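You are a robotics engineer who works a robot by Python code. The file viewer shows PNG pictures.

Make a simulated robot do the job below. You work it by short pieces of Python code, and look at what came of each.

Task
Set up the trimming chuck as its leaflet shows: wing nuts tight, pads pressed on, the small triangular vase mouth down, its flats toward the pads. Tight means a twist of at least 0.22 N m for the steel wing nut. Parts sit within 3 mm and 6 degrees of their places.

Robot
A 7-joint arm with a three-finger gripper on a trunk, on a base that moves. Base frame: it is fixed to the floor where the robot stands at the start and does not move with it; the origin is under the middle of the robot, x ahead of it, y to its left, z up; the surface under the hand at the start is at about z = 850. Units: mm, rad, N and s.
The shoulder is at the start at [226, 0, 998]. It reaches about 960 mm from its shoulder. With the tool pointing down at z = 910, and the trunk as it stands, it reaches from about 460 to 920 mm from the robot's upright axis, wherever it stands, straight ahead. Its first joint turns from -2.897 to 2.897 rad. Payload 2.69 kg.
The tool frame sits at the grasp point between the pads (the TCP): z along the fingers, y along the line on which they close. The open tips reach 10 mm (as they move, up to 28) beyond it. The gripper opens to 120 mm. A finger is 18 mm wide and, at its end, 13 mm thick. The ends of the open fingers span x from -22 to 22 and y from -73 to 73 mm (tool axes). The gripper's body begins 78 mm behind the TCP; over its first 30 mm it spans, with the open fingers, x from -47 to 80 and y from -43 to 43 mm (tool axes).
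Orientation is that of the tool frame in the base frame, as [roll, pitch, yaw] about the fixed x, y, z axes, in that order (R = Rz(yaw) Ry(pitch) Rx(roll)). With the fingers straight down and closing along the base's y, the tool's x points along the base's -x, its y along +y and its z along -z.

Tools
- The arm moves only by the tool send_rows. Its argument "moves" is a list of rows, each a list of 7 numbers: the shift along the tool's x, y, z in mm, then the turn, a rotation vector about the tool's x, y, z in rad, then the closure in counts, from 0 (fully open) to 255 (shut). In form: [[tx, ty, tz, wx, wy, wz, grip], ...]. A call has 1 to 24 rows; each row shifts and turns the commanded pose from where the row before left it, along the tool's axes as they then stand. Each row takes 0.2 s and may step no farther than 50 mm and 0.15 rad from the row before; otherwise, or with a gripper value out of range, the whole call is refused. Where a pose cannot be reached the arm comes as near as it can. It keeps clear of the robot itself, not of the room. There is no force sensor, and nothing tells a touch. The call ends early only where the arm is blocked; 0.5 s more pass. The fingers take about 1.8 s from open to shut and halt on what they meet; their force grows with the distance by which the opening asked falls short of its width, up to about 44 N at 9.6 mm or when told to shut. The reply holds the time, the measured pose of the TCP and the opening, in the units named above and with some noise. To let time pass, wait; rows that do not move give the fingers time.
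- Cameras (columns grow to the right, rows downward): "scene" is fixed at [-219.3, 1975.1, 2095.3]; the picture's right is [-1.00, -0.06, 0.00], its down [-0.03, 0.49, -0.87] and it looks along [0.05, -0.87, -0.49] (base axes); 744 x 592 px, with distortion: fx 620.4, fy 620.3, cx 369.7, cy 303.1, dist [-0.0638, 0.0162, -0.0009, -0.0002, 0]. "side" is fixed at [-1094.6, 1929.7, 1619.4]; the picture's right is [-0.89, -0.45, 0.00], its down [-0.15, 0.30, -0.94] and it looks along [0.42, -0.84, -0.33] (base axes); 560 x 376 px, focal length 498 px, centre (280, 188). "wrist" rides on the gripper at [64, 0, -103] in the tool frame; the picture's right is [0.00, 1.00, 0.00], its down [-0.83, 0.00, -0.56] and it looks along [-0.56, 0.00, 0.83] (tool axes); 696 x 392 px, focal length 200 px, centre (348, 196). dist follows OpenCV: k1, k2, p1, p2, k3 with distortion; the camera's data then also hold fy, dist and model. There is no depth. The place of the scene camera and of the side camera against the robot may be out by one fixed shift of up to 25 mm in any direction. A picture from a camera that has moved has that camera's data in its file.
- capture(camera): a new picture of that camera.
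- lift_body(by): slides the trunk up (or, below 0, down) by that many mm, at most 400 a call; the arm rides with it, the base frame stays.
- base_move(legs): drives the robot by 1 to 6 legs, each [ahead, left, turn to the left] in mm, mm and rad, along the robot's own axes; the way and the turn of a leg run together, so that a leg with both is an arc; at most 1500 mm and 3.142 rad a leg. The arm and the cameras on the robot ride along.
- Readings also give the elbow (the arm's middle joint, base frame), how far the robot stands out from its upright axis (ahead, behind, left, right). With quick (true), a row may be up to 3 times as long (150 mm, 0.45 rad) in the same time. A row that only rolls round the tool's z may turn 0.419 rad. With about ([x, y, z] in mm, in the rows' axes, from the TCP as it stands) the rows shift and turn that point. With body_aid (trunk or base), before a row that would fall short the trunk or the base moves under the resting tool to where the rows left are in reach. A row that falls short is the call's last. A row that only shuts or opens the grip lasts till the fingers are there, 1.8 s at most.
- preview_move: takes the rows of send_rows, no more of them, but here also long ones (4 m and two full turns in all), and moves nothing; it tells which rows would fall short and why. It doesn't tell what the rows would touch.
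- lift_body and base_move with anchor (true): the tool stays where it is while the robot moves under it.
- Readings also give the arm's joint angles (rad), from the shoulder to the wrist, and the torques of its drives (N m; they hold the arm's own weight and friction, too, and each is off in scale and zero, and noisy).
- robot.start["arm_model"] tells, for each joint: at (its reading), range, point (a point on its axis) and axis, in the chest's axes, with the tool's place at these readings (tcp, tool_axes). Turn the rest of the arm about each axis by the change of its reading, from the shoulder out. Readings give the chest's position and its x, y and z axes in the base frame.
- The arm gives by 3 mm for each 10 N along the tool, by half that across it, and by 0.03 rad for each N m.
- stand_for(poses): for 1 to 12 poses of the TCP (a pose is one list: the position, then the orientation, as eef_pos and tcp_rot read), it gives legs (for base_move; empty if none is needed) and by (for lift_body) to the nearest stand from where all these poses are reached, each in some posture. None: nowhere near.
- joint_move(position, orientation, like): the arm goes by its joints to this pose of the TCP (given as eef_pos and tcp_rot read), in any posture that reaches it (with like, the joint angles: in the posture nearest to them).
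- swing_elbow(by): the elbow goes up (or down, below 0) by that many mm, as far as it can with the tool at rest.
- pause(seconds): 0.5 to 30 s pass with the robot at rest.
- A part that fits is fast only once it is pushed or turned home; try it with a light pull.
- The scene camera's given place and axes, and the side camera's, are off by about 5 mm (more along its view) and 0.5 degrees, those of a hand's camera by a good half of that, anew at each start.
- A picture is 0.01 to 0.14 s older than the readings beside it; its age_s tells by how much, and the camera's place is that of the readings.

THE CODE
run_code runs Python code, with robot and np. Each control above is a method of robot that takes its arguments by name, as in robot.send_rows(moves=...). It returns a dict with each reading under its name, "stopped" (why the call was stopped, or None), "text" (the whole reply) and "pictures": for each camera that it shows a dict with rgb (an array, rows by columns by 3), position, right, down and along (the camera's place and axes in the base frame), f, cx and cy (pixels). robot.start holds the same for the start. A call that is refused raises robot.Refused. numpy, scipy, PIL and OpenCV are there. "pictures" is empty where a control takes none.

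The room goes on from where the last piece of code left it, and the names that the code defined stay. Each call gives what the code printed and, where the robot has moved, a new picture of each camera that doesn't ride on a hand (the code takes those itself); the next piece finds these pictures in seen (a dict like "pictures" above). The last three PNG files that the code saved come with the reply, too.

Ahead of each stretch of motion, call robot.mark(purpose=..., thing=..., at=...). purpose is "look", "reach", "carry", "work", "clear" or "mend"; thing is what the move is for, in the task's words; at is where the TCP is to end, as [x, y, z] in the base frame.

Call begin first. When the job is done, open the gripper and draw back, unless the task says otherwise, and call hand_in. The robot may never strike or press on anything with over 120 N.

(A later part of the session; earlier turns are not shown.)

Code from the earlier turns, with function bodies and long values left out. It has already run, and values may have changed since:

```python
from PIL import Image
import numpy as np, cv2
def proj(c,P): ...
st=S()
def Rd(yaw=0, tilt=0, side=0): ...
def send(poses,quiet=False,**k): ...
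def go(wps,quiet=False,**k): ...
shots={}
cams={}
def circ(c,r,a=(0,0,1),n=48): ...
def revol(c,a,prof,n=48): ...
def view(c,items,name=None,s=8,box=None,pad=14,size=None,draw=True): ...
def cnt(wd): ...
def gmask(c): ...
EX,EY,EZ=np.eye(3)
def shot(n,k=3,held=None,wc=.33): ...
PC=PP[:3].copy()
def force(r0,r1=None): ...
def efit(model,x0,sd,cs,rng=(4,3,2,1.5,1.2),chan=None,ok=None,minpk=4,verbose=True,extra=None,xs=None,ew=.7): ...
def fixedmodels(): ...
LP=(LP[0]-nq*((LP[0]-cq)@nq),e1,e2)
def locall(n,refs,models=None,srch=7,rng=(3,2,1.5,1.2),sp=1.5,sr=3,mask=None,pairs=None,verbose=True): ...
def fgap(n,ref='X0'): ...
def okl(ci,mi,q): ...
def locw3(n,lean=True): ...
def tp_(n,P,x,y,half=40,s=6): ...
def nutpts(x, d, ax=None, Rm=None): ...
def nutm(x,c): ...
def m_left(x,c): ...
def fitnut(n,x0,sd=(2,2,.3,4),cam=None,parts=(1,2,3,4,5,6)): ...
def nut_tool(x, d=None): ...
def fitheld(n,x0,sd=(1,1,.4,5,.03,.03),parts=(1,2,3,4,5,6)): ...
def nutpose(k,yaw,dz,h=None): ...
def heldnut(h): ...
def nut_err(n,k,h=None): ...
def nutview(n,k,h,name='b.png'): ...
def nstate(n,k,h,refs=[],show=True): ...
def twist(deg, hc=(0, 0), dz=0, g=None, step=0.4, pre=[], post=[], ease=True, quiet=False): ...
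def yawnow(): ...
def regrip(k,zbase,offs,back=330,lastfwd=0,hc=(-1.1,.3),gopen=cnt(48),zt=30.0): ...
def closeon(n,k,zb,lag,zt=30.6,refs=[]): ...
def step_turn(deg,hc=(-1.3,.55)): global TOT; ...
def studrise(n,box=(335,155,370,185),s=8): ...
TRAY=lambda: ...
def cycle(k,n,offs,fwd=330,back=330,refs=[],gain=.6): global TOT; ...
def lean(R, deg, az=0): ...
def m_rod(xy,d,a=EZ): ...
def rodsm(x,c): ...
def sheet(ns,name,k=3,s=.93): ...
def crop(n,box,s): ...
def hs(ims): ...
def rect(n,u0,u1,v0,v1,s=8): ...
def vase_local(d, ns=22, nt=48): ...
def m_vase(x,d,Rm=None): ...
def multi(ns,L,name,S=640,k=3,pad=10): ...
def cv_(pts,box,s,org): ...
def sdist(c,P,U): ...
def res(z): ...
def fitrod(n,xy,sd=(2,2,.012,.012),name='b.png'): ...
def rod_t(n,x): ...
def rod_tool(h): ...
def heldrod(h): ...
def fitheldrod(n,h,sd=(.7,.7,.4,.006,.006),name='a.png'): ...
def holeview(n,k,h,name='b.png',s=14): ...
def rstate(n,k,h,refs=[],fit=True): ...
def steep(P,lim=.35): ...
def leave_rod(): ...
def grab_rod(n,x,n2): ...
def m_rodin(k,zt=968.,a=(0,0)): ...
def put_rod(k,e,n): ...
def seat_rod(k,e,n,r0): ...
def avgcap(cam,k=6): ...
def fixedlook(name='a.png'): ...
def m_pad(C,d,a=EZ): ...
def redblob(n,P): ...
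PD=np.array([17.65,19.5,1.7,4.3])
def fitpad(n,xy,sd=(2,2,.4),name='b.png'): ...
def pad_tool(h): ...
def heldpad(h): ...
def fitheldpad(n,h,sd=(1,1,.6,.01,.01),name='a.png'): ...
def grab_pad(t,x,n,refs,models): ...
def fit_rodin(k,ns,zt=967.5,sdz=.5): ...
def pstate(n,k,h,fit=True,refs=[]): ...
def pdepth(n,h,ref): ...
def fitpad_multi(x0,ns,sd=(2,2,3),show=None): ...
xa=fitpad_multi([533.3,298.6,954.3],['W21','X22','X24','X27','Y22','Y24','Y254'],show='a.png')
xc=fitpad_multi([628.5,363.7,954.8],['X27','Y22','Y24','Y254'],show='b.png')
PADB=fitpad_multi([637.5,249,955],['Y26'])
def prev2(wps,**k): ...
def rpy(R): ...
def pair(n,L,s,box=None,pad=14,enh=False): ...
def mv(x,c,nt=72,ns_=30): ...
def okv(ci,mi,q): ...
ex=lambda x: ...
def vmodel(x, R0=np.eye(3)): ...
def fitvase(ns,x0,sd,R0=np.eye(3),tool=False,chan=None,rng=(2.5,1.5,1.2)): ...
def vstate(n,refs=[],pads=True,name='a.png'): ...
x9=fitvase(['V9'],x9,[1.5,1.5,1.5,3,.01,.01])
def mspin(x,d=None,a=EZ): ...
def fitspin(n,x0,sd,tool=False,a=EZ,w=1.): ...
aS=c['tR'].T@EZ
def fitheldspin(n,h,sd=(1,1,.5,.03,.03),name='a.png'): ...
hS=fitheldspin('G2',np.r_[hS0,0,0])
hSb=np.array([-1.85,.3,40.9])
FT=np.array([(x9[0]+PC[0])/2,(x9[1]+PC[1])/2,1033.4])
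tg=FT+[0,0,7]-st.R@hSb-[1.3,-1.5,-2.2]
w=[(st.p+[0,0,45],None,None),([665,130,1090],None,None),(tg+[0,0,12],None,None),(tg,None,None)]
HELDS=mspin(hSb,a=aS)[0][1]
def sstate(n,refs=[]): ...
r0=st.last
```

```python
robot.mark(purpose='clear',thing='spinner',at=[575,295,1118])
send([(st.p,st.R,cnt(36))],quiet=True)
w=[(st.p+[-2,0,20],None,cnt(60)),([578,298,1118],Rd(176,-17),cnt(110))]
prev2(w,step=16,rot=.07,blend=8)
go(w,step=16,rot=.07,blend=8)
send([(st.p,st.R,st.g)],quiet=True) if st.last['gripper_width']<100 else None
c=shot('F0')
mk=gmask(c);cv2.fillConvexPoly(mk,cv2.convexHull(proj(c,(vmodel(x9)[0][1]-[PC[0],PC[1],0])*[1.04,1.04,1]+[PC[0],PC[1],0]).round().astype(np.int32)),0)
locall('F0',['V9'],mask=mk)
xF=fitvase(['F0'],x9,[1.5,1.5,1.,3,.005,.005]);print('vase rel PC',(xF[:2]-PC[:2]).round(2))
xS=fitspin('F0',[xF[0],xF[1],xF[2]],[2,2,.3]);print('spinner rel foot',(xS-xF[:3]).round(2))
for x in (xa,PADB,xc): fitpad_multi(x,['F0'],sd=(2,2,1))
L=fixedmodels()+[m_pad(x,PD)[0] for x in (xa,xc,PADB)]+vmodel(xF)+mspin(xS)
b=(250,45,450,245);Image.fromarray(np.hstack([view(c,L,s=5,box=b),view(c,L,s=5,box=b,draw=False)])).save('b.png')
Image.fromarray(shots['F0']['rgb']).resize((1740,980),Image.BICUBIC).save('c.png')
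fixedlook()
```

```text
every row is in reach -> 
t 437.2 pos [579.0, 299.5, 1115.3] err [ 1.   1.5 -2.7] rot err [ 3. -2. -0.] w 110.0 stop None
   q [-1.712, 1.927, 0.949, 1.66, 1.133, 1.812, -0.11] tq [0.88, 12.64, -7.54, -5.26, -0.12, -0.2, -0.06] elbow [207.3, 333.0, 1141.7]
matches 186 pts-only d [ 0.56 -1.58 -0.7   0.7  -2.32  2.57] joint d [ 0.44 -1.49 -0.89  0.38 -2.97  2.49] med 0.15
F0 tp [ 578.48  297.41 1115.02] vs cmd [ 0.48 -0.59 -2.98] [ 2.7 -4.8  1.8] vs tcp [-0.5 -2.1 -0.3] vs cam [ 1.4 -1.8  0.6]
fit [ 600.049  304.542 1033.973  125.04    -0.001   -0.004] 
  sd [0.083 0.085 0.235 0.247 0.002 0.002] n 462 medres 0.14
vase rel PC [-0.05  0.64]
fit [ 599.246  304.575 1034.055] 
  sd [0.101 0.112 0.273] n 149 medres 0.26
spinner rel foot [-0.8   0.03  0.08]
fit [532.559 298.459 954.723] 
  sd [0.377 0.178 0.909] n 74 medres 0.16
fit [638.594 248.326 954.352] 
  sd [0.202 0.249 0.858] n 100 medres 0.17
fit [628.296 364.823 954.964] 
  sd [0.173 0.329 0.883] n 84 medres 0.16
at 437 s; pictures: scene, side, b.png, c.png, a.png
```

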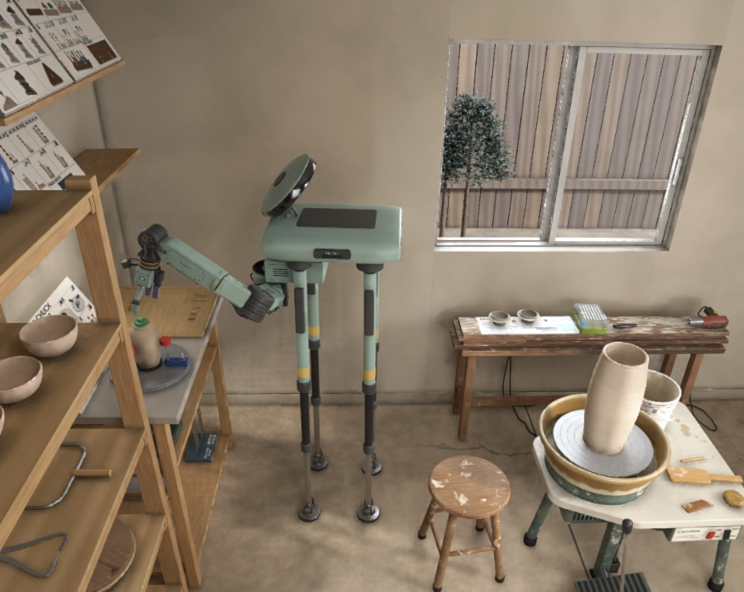

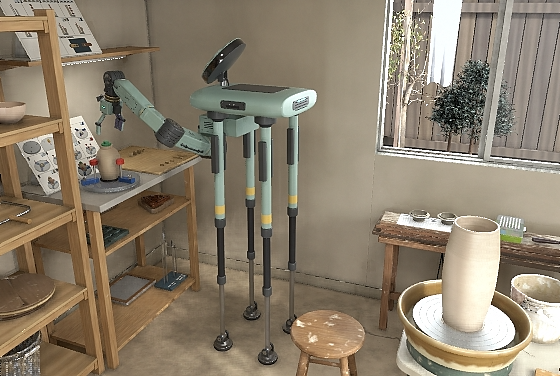

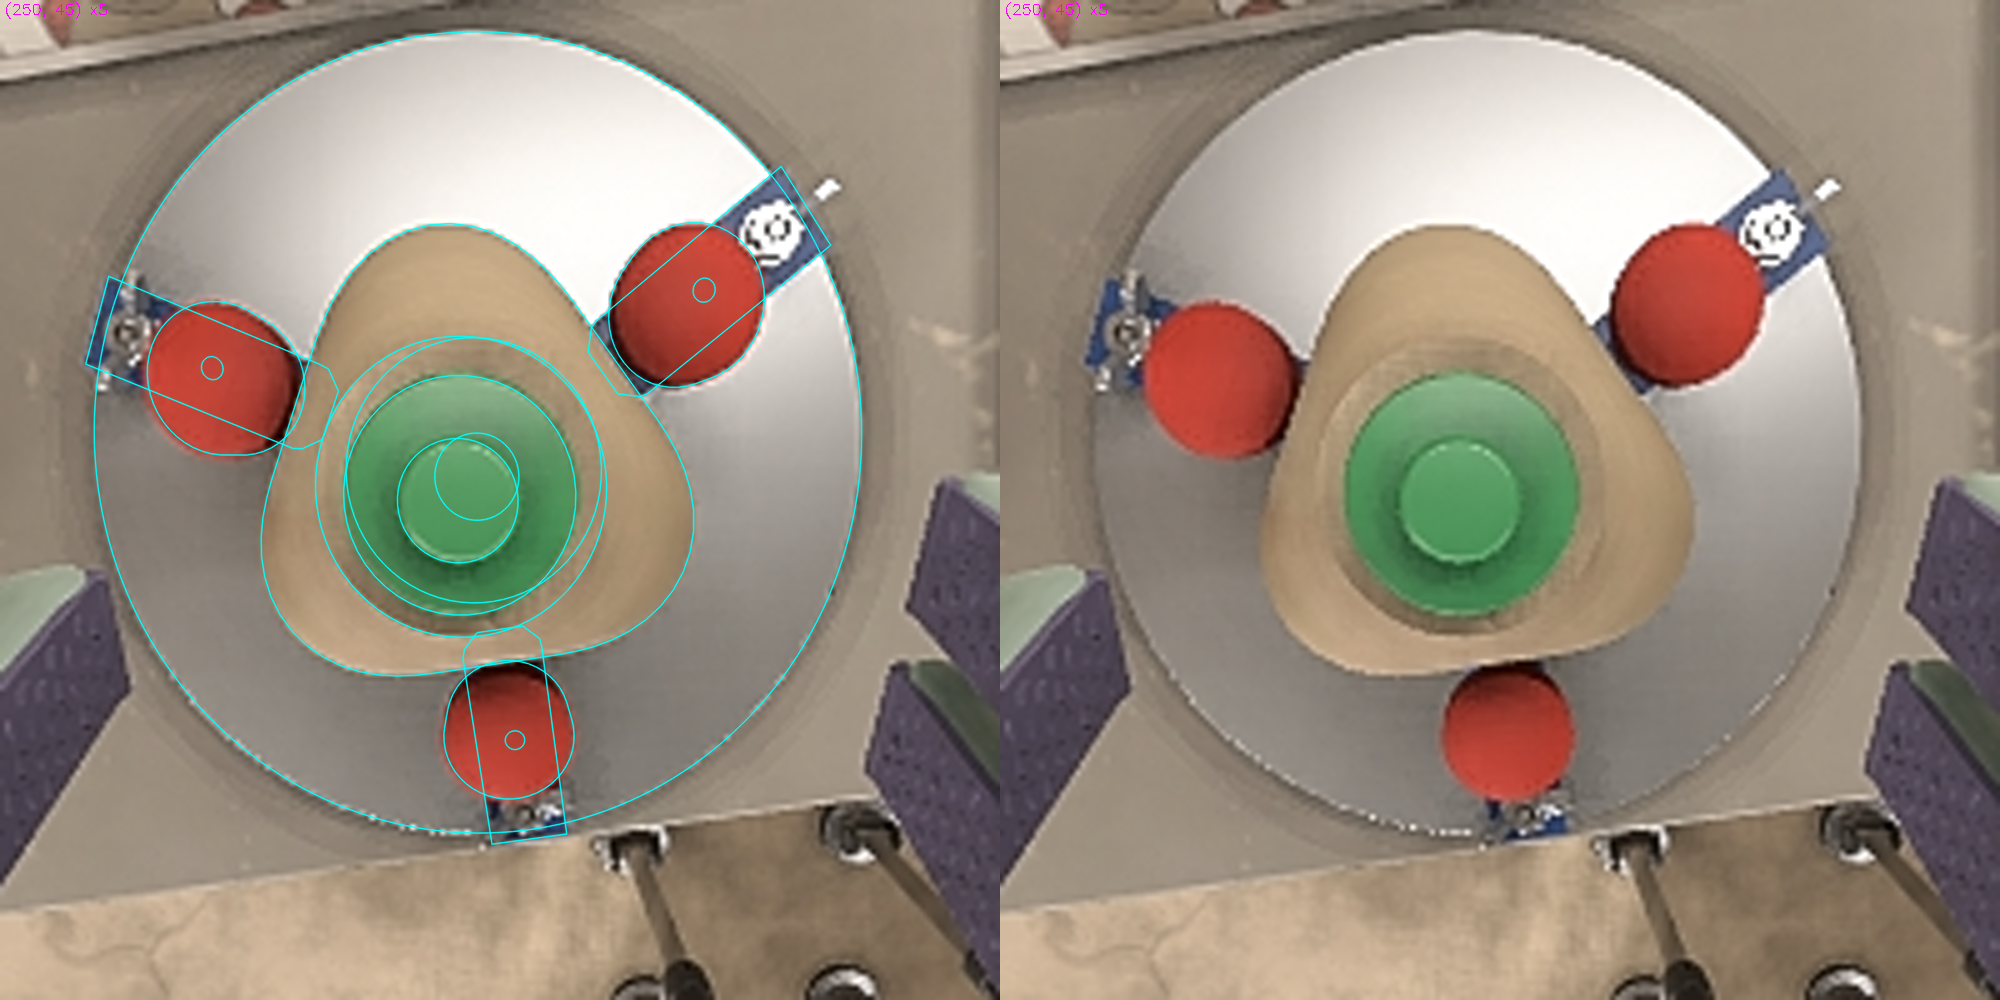

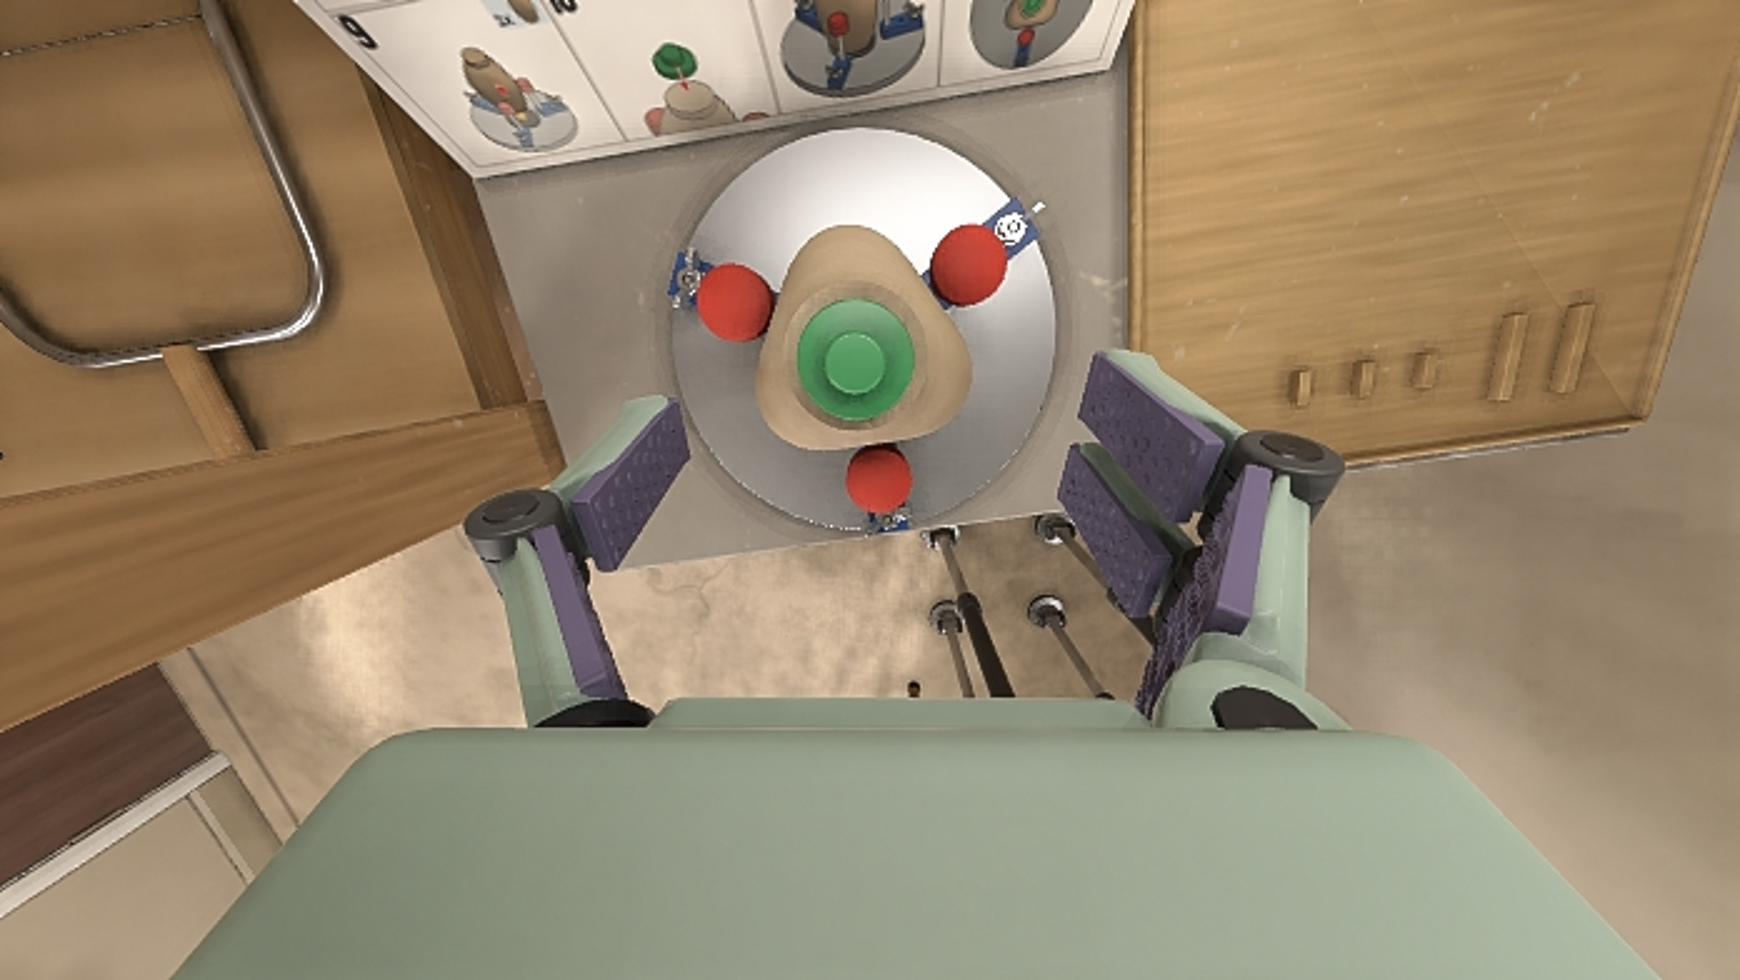

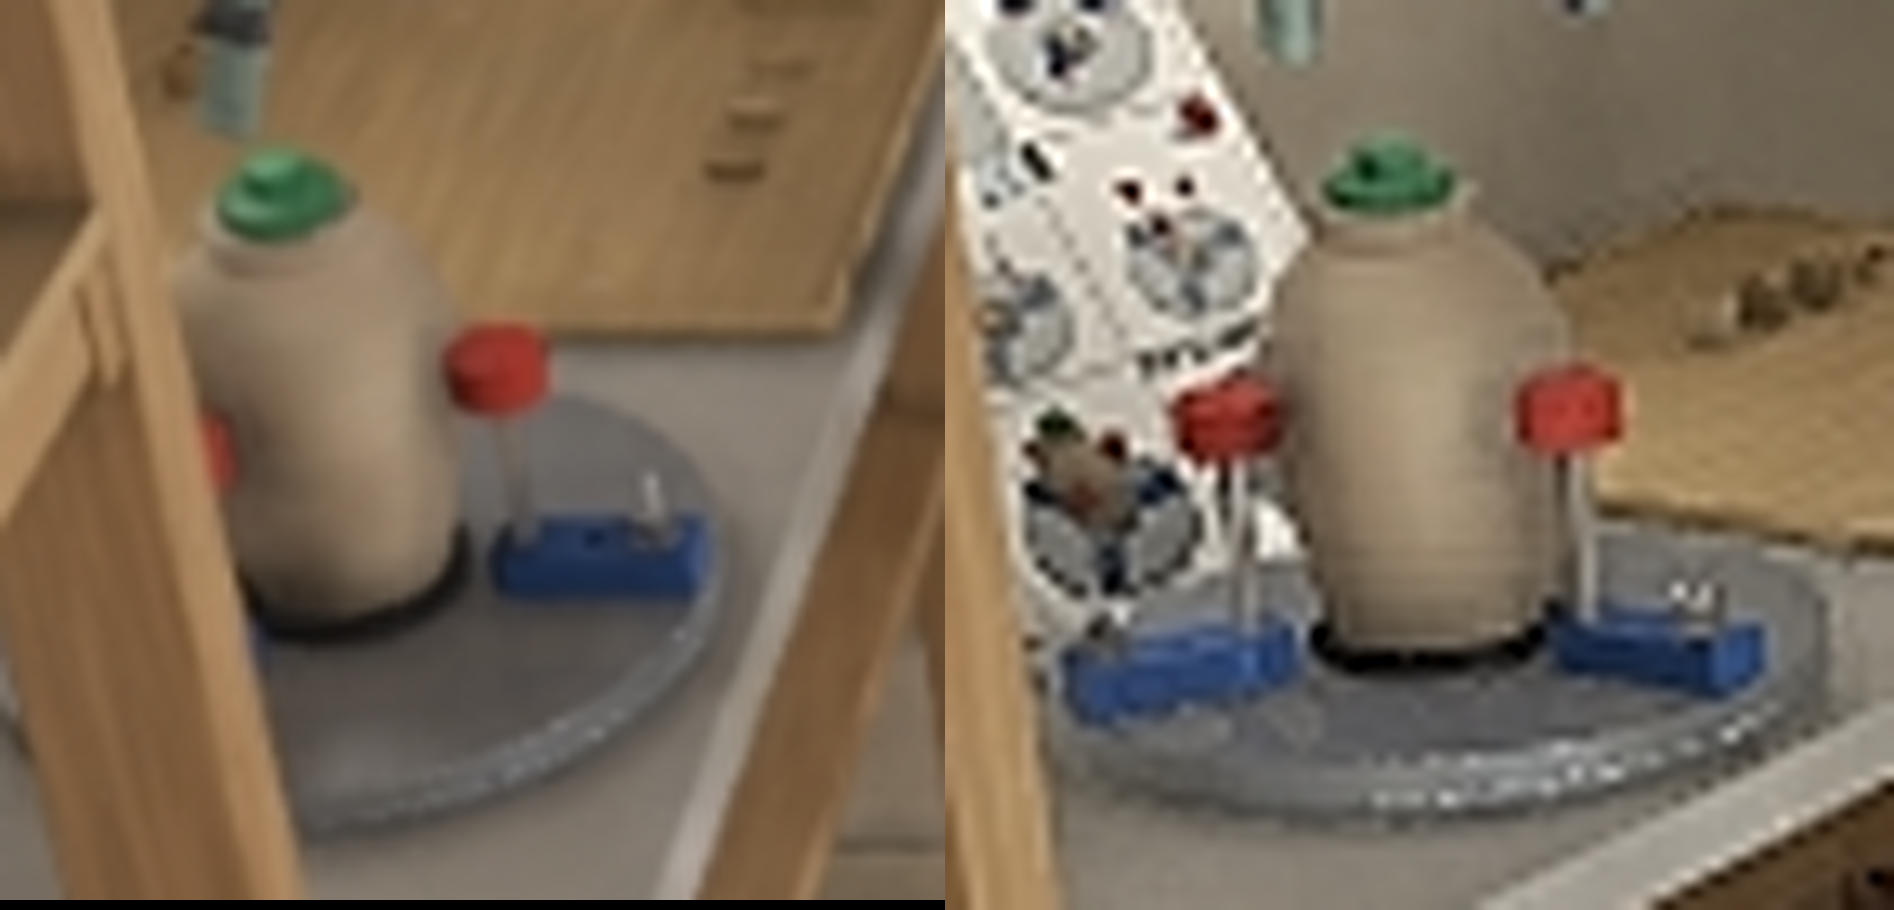

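```python
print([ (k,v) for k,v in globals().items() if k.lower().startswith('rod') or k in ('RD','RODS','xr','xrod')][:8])
ims=[]
for n,P in [('R1',[822,-138,945]),('R1',[819,-102,945]),('S1',[819,-102,945]),('Z5',[819,-102,945]),('Z5',[822,-138,945]),('Q0',[822,-138,945]),('Q1',[822,-138,945]),('B7',[822,-138,945])]:
    c=cams[n];uv=proj(c,np.array(P,float));dep=(np.array(P)-c['position'])@c['along'];r=int(max(16,200/dep*20))
    b=(int(max(0,uv[0]-r)),int(max(0,uv[1]-r)),int(min(696,uv[0]+r)),int(min(392,uv[1]+r)))
    im=view(c,[],s=12,box=b,draw=False);im=cv2.resize(im,(480,480),interpolation=cv2.INTER_AREA);cv2.putText(im,n,(5,60),0,.8,(255,255,0),2);ims.append(im)
Image.fromarray(np.vstack([np.hstack(ims[:4]),np.hstack(ims[4:])])).save('a.png')
```

```text
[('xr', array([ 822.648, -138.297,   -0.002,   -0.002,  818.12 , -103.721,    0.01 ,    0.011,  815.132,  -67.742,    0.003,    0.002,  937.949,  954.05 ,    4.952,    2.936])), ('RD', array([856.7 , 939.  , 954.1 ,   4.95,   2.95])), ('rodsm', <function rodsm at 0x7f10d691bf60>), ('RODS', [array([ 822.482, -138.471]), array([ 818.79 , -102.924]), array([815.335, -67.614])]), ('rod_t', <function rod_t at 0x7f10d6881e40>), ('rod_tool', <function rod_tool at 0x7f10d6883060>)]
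at 437 s; pictures: a.png
```

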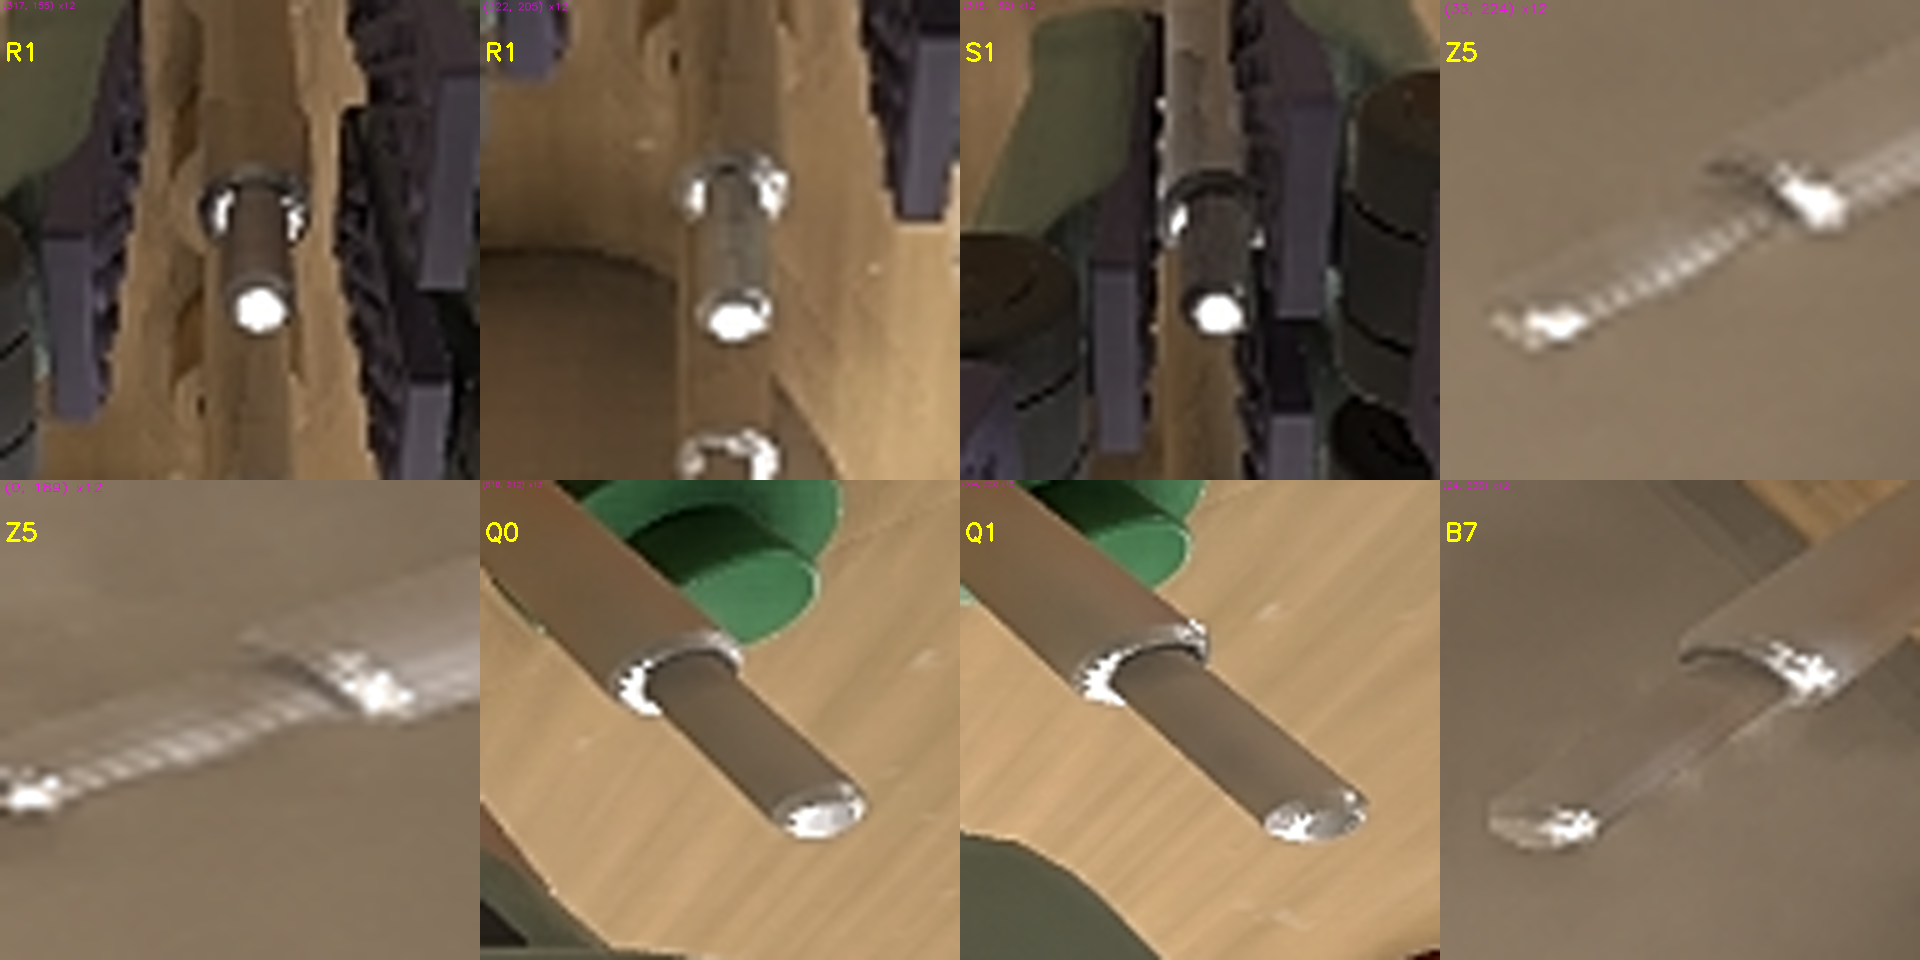

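```python
def arc(C,r,c,half=75,n=16):
    d=np.array(c['position'])[:2]-C[:2];a0=np.arctan2(d[1],d[0]);t=a0+np.radians(np.linspace(-half,half,n))
    return np.c_[C[0]+r*np.cos(t),C[1]+r*np.sin(t),np.full(n,C[2])]
ims=[]
for n in ('Q0','Q1','Q2'):
    c=cams[n];row=[]
    # peg silhouette first
    f=lambda x,c:[('hull',revol(np.array([x[0],x[1],x[2]]),EZ,[(-9,2.95),(-1.0,2.95),(0,2.0)],36))]
    cen=proj(c,np.array([822.5,-138.4,946.]));tip=proj(c,np.array([822.5,-138.4,954.]))
    x=efit(f,[822.5,-138.4,954.],[1,1,.3],[c],rng=(4,3,2,1.5),minpk=8,ok=lambda ci,mi,q:(q-cen)@(tip-cen)>0)
    for Lp in (12.2,13.2,14.3):
        C=np.array([x[0],x[1],x[2]-Lp])
        L=f(x,c)+[('loop',circ(C,2.95,n=36)),('loop',circ(C-[0,0,.8],4.95,n=36))]
        uv=proj(c,np.array([x[0],x[1],x[2]-8]));r=int(200/((C-c['position'])@c['along'])*15)
        b=(int(uv[0]-r),int(uv[1]-r),int(min(696,uv[0]+r)),int(uv[1]+r))
        im=cv2.resize(view(c,L,s=10,box=b),(640,640),interpolation=cv2.INTER_AREA);cv2.putText(im,f'{n} {Lp}',(5,60),0,.8,(255,255,0),2);row.append(im)
    ims.append(np.hstack(row))
Image.fromarray(np.vstack(ims[:2])).save('a.png')
```

```text
fit [ 822.01  -138.284  954.006] 
  sd [0.419 0.314 0.249] n 60 medres 0.12
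fit [ 822.108 -138.327  954.031] 
  sd [0.478 0.322 0.222] n 76 medres 0.11
fit [ 823.057 -138.394  953.69 ] 
  sd [0.518 0.343 0.186] n 90 medres 0.09
at 437 s; pictures: a.png
```

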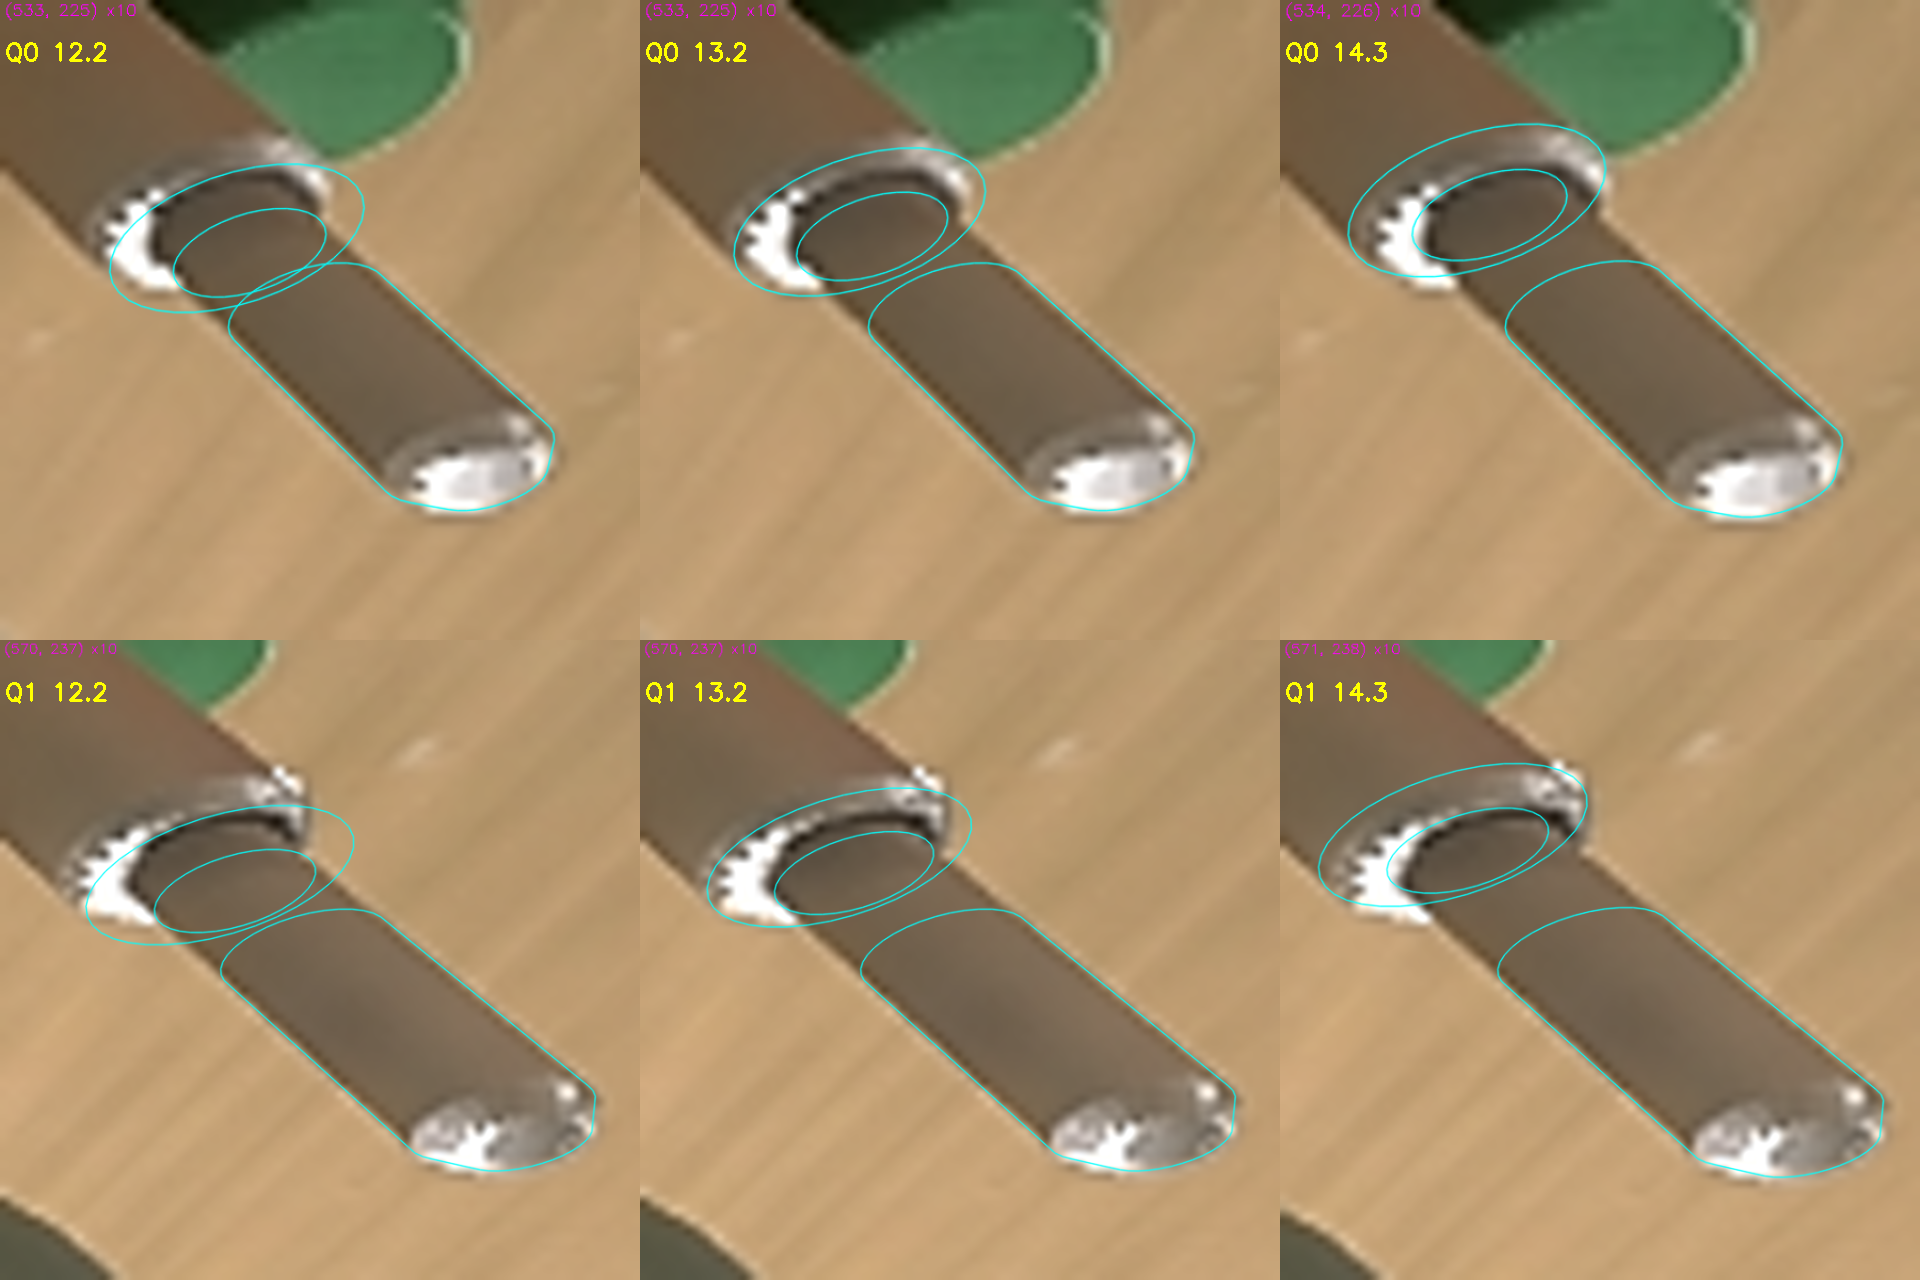

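```python
o_,eu,ev=LP
def leafviews(u,v,top=14):
    P=o_+u*eu+v*ev;out=[]
    for n,c in cams.items():
        if 'tp' not in c: continue
        if (P-c['position'])@c['along']<40: continue
        uv=proj(c,np.array([P,P+eu,P+ev,P+35*(eu+ev),P-35*(eu+ev),P+35*(eu-ev),P-35*(eu-ev)]))
        if not((uv[:,0]>2).all() and (uv[:,0]<693).all() and (uv[:,1]>2).all() and (uv[:,1]<389).all()): continue
        m=gmask(c)
        if not all(m[int(q[1]),int(q[0])] for q in uv): continue
        J=np.c_[uv[1]-uv[0],uv[2]-uv[0]];out.append((round(np.linalg.svd(J)[1][1],2),round(np.linalg.norm(J[:,1]),2),n))
    return sorted(out,reverse=True)[:top]
Image.fromarray(np.vstack([rect('Y22',0,460,0,230,s=4),rect('X22',0,460,0,230,s=4)])).save('a.png')
for u in (60,170,280,390): print(u,leafviews(u,55))
```

```text
60 [(np.float64(1.58), np.float64(1.82), 'P12'), (np.float64(1.01), np.float64(1.05), 'L1'), (np.float64(1.0), np.float64(1.13), 'Y22'), (np.float64(0.83), np.float64(1.56), 'U0'), (np.float64(0.63), np.float64(0.93), 'C9'), (np.float64(0.63), np.float64(0.93), 'C8'), (np.float64(0.62), np.float64(0.91), 'C7'), (np.float64(0.62), np.float64(0.9), 'C6'), (np.float64(0.58), np.float64(0.82), 'C5'), (np.float64(0.51), np.float64(0.64), 'V5')]
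170 [(np.float64(1.13), np.float64(1.93), 'B9a'), (np.float64(1.05), np.float64(1.63), 'B9'), (np.float64(1.04), np.float64(2.08), 'P11'), (np.float64(1.04), np.float64(1.48), 'W20'), (np.float64(1.04), np.float64(1.47), 'U5'), (np.float64(1.04), np.float64(1.46), 'U7'), (np.float64(1.04), np.float64(1.46), 'U6'), (np.float64(1.04), np.float64(1.46), 'U4'), (np.float64(1.02), np.float64(1.94), 'B4'), (np.float64(1.02), np.float64(1.05), 'L1'), (np.float64(1.01), np.float64(1.38), 'U3'), (np.float64(0.97), np.float64(1.31), 'U2'), (np.float64(0.94), np.float64(1.59), 'B3'), (np.float64(0.94), np.float64(1.43), 'N14')]
280 [(np.float64(1.62), np.float64(1.92), 'Y13'), (np.float64(1.6), np.float64(1.87), 'Y11'), (np.float64(1.6), np.float64(1.85), 'Y12'), (np.float64(1.55), np.float64(1.79), 'Y10'), (np.float64(1.47), np.float64(1.64), 'Y14'), (np.float64(1.14), np.float64(1.49), 'C9'), (np.float64(1.14), np.float64(1.49), 'C8'), (np.float64(1.11), np.float64(1.44), 'C7'), (np.float64(1.11), np.float64(1.42), 'C6'), (np.float64(1.02), np.float64(1.05), 'L1'), (np.float64(1.01), np.float64(1.24), 'C5'), (np.float64(0.94), np.float64(1.29), 'P6'), (np.float64(0.94), np.float64(1.28), 'P9'), (np.float64(0.94), np.float64(1.12), 'R7')]
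390 [(np.float64(1.01), np.float64(1.05), 'L1'), (np.float64(0.83), np.float64(1.77), 'Q12'), (np.float64(0.72), np.float64(1.26), 'Y10'), (np.float64(0.52), np.float64(0.92), 'F0'), (np.float64(0.44), np.float64(0.7), 'V5')]
at 437 s; pictures: a.png
```

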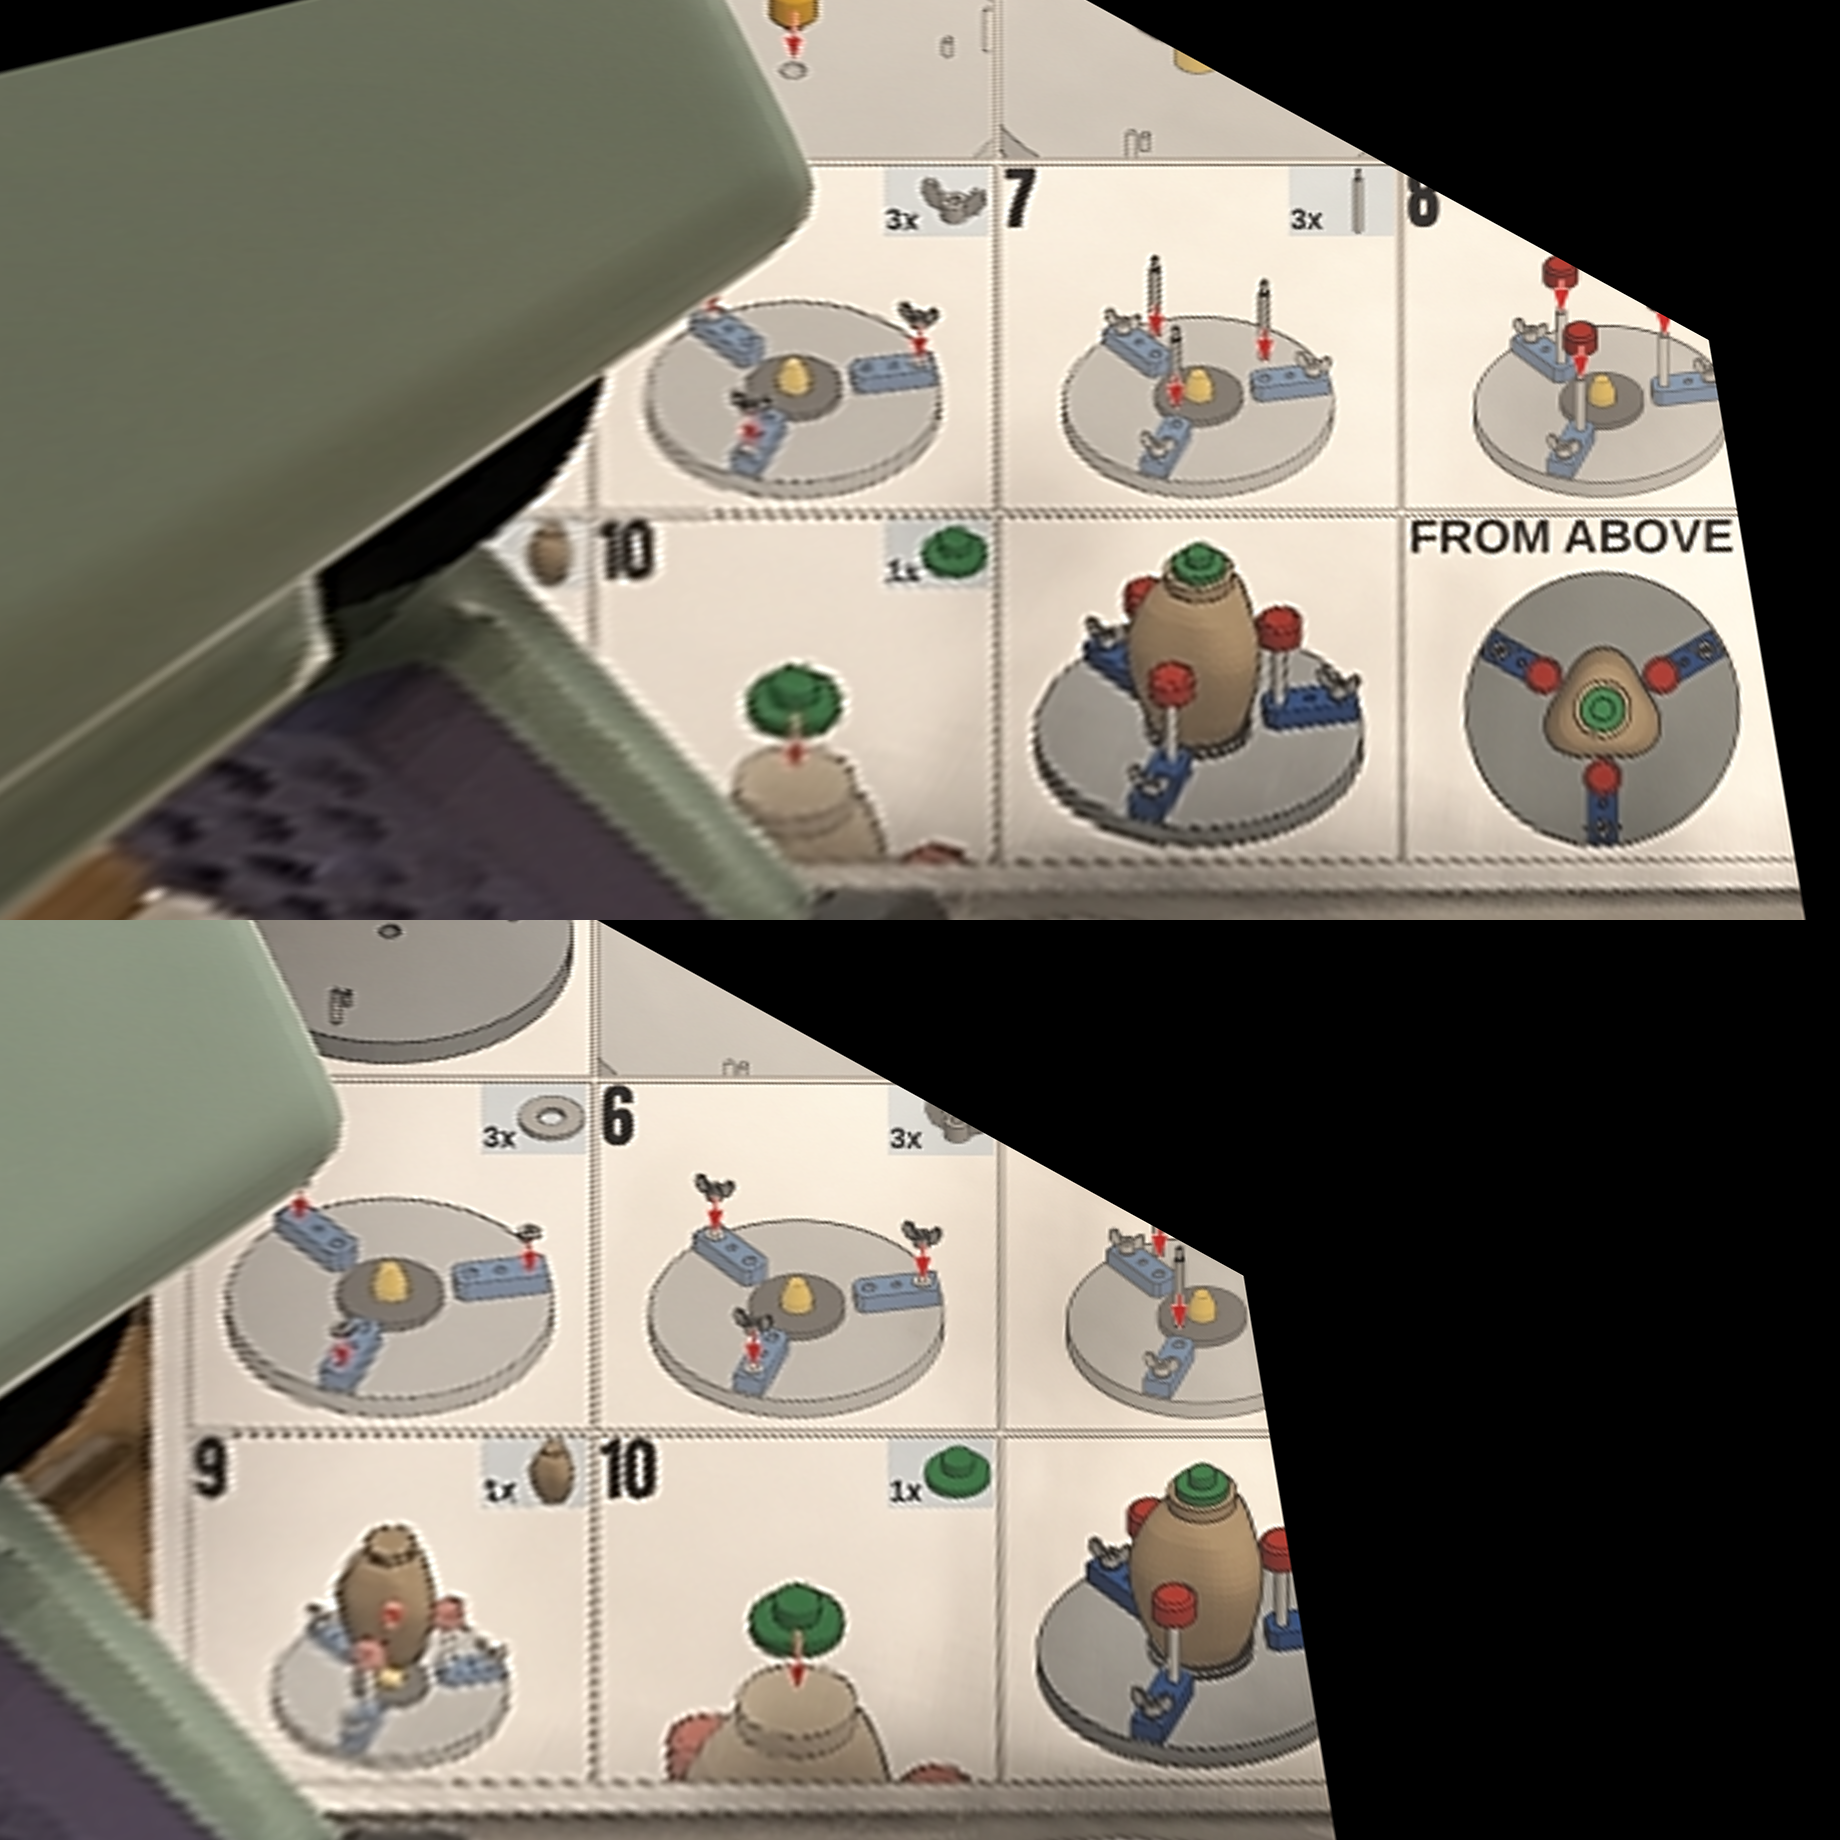

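```python
def stack(ns,box,s=12):
    ims=[rect(n,*box,s=s).astype(np.float32) for n in ns]
    g=lambda a:cv2.GaussianBlur(a.mean(2),(0,0),3)
    ref=ims[0];out=[]
    for n,a in zip(ns,ims):
        W=np.eye(2,3,dtype=np.float32)
        try:
            _,W=cv2.findTransformECC(cv2.GaussianBlur(ref.mean(2),(0,0),10),cv2.GaussianBlur(a.mean(2),(0,0),10),W,cv2.MOTION_TRANSLATION,(3,100,1e-6),None,1)
            cc,W=cv2.findTransformECC(g(ref),g(a),W,cv2.MOTION_AFFINE,(3,100,1e-6),None,1)
        except Exception as e_: print(n,'fail');continue
        print(n,round(cc,3),W.round(3).ravel())
        if cc>.93:
            b=cv2.warpAffine(a,W,a.shape[1::-1],flags=cv2.INTER_CUBIC|cv2.WARP_INVERSE_MAP,borderMode=cv2.BORDER_REPLICATE);out.append(b*ref.mean()/b.mean())
    return np.mean(out,0)
FA=stack(['U5','B9a','B9','P11','W20','U7','U6','U4','B4','U3','B3','N14','W21'],(114,206,13,99))
Image.fromarray(np.clip(FA,0,255).astype(np.uint8)).save('a.png');print(FA.shape)
```

```text
U5 1.0 [ 1. -0. -0. -0.  1.  0.]
B9a 0.752 [ 1.005  0.002 -5.09  -0.004  1.009 -5.235]
B9 0.73 [ 1.005 -0.    -4.42   0.001  1.003 -4.774]
P11 0.692 [  1.025   0.    -75.798  -0.002   1.015  28.844]
W20 0.994 [ 0.999  0.003 -2.341  0.004  0.995  0.863]
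U7 0.995 [ 1.001 -0.002 -0.397 -0.003  1.003 -1.34 ]
U6 0.994 [ 1.001 -0.003  1.707 -0.003  1.004 -1.149]
U4 0.992 [ 1.002 -0.004  1.497 -0.004  1.005 -2.127]
B4 0.72 [ 0.997  0.     2.387 -0.007  1.001  1.675]
U3 0.845 [ 1.004 -0.005  1.882 -0.006  1.008 -3.153]
B3 0.725 [ 0.999 -0.001  1.917 -0.002  1.005 -3.117]
N14 0.94 [ 1.    -0.001 -3.683  0.001  1.001  1.55 ]
W21 0.961 [ 0.997  0.007 -5.193  0.013  0.986  2.944]
(1032, 1104, 3)
at 437 s; pictures: a.png
```

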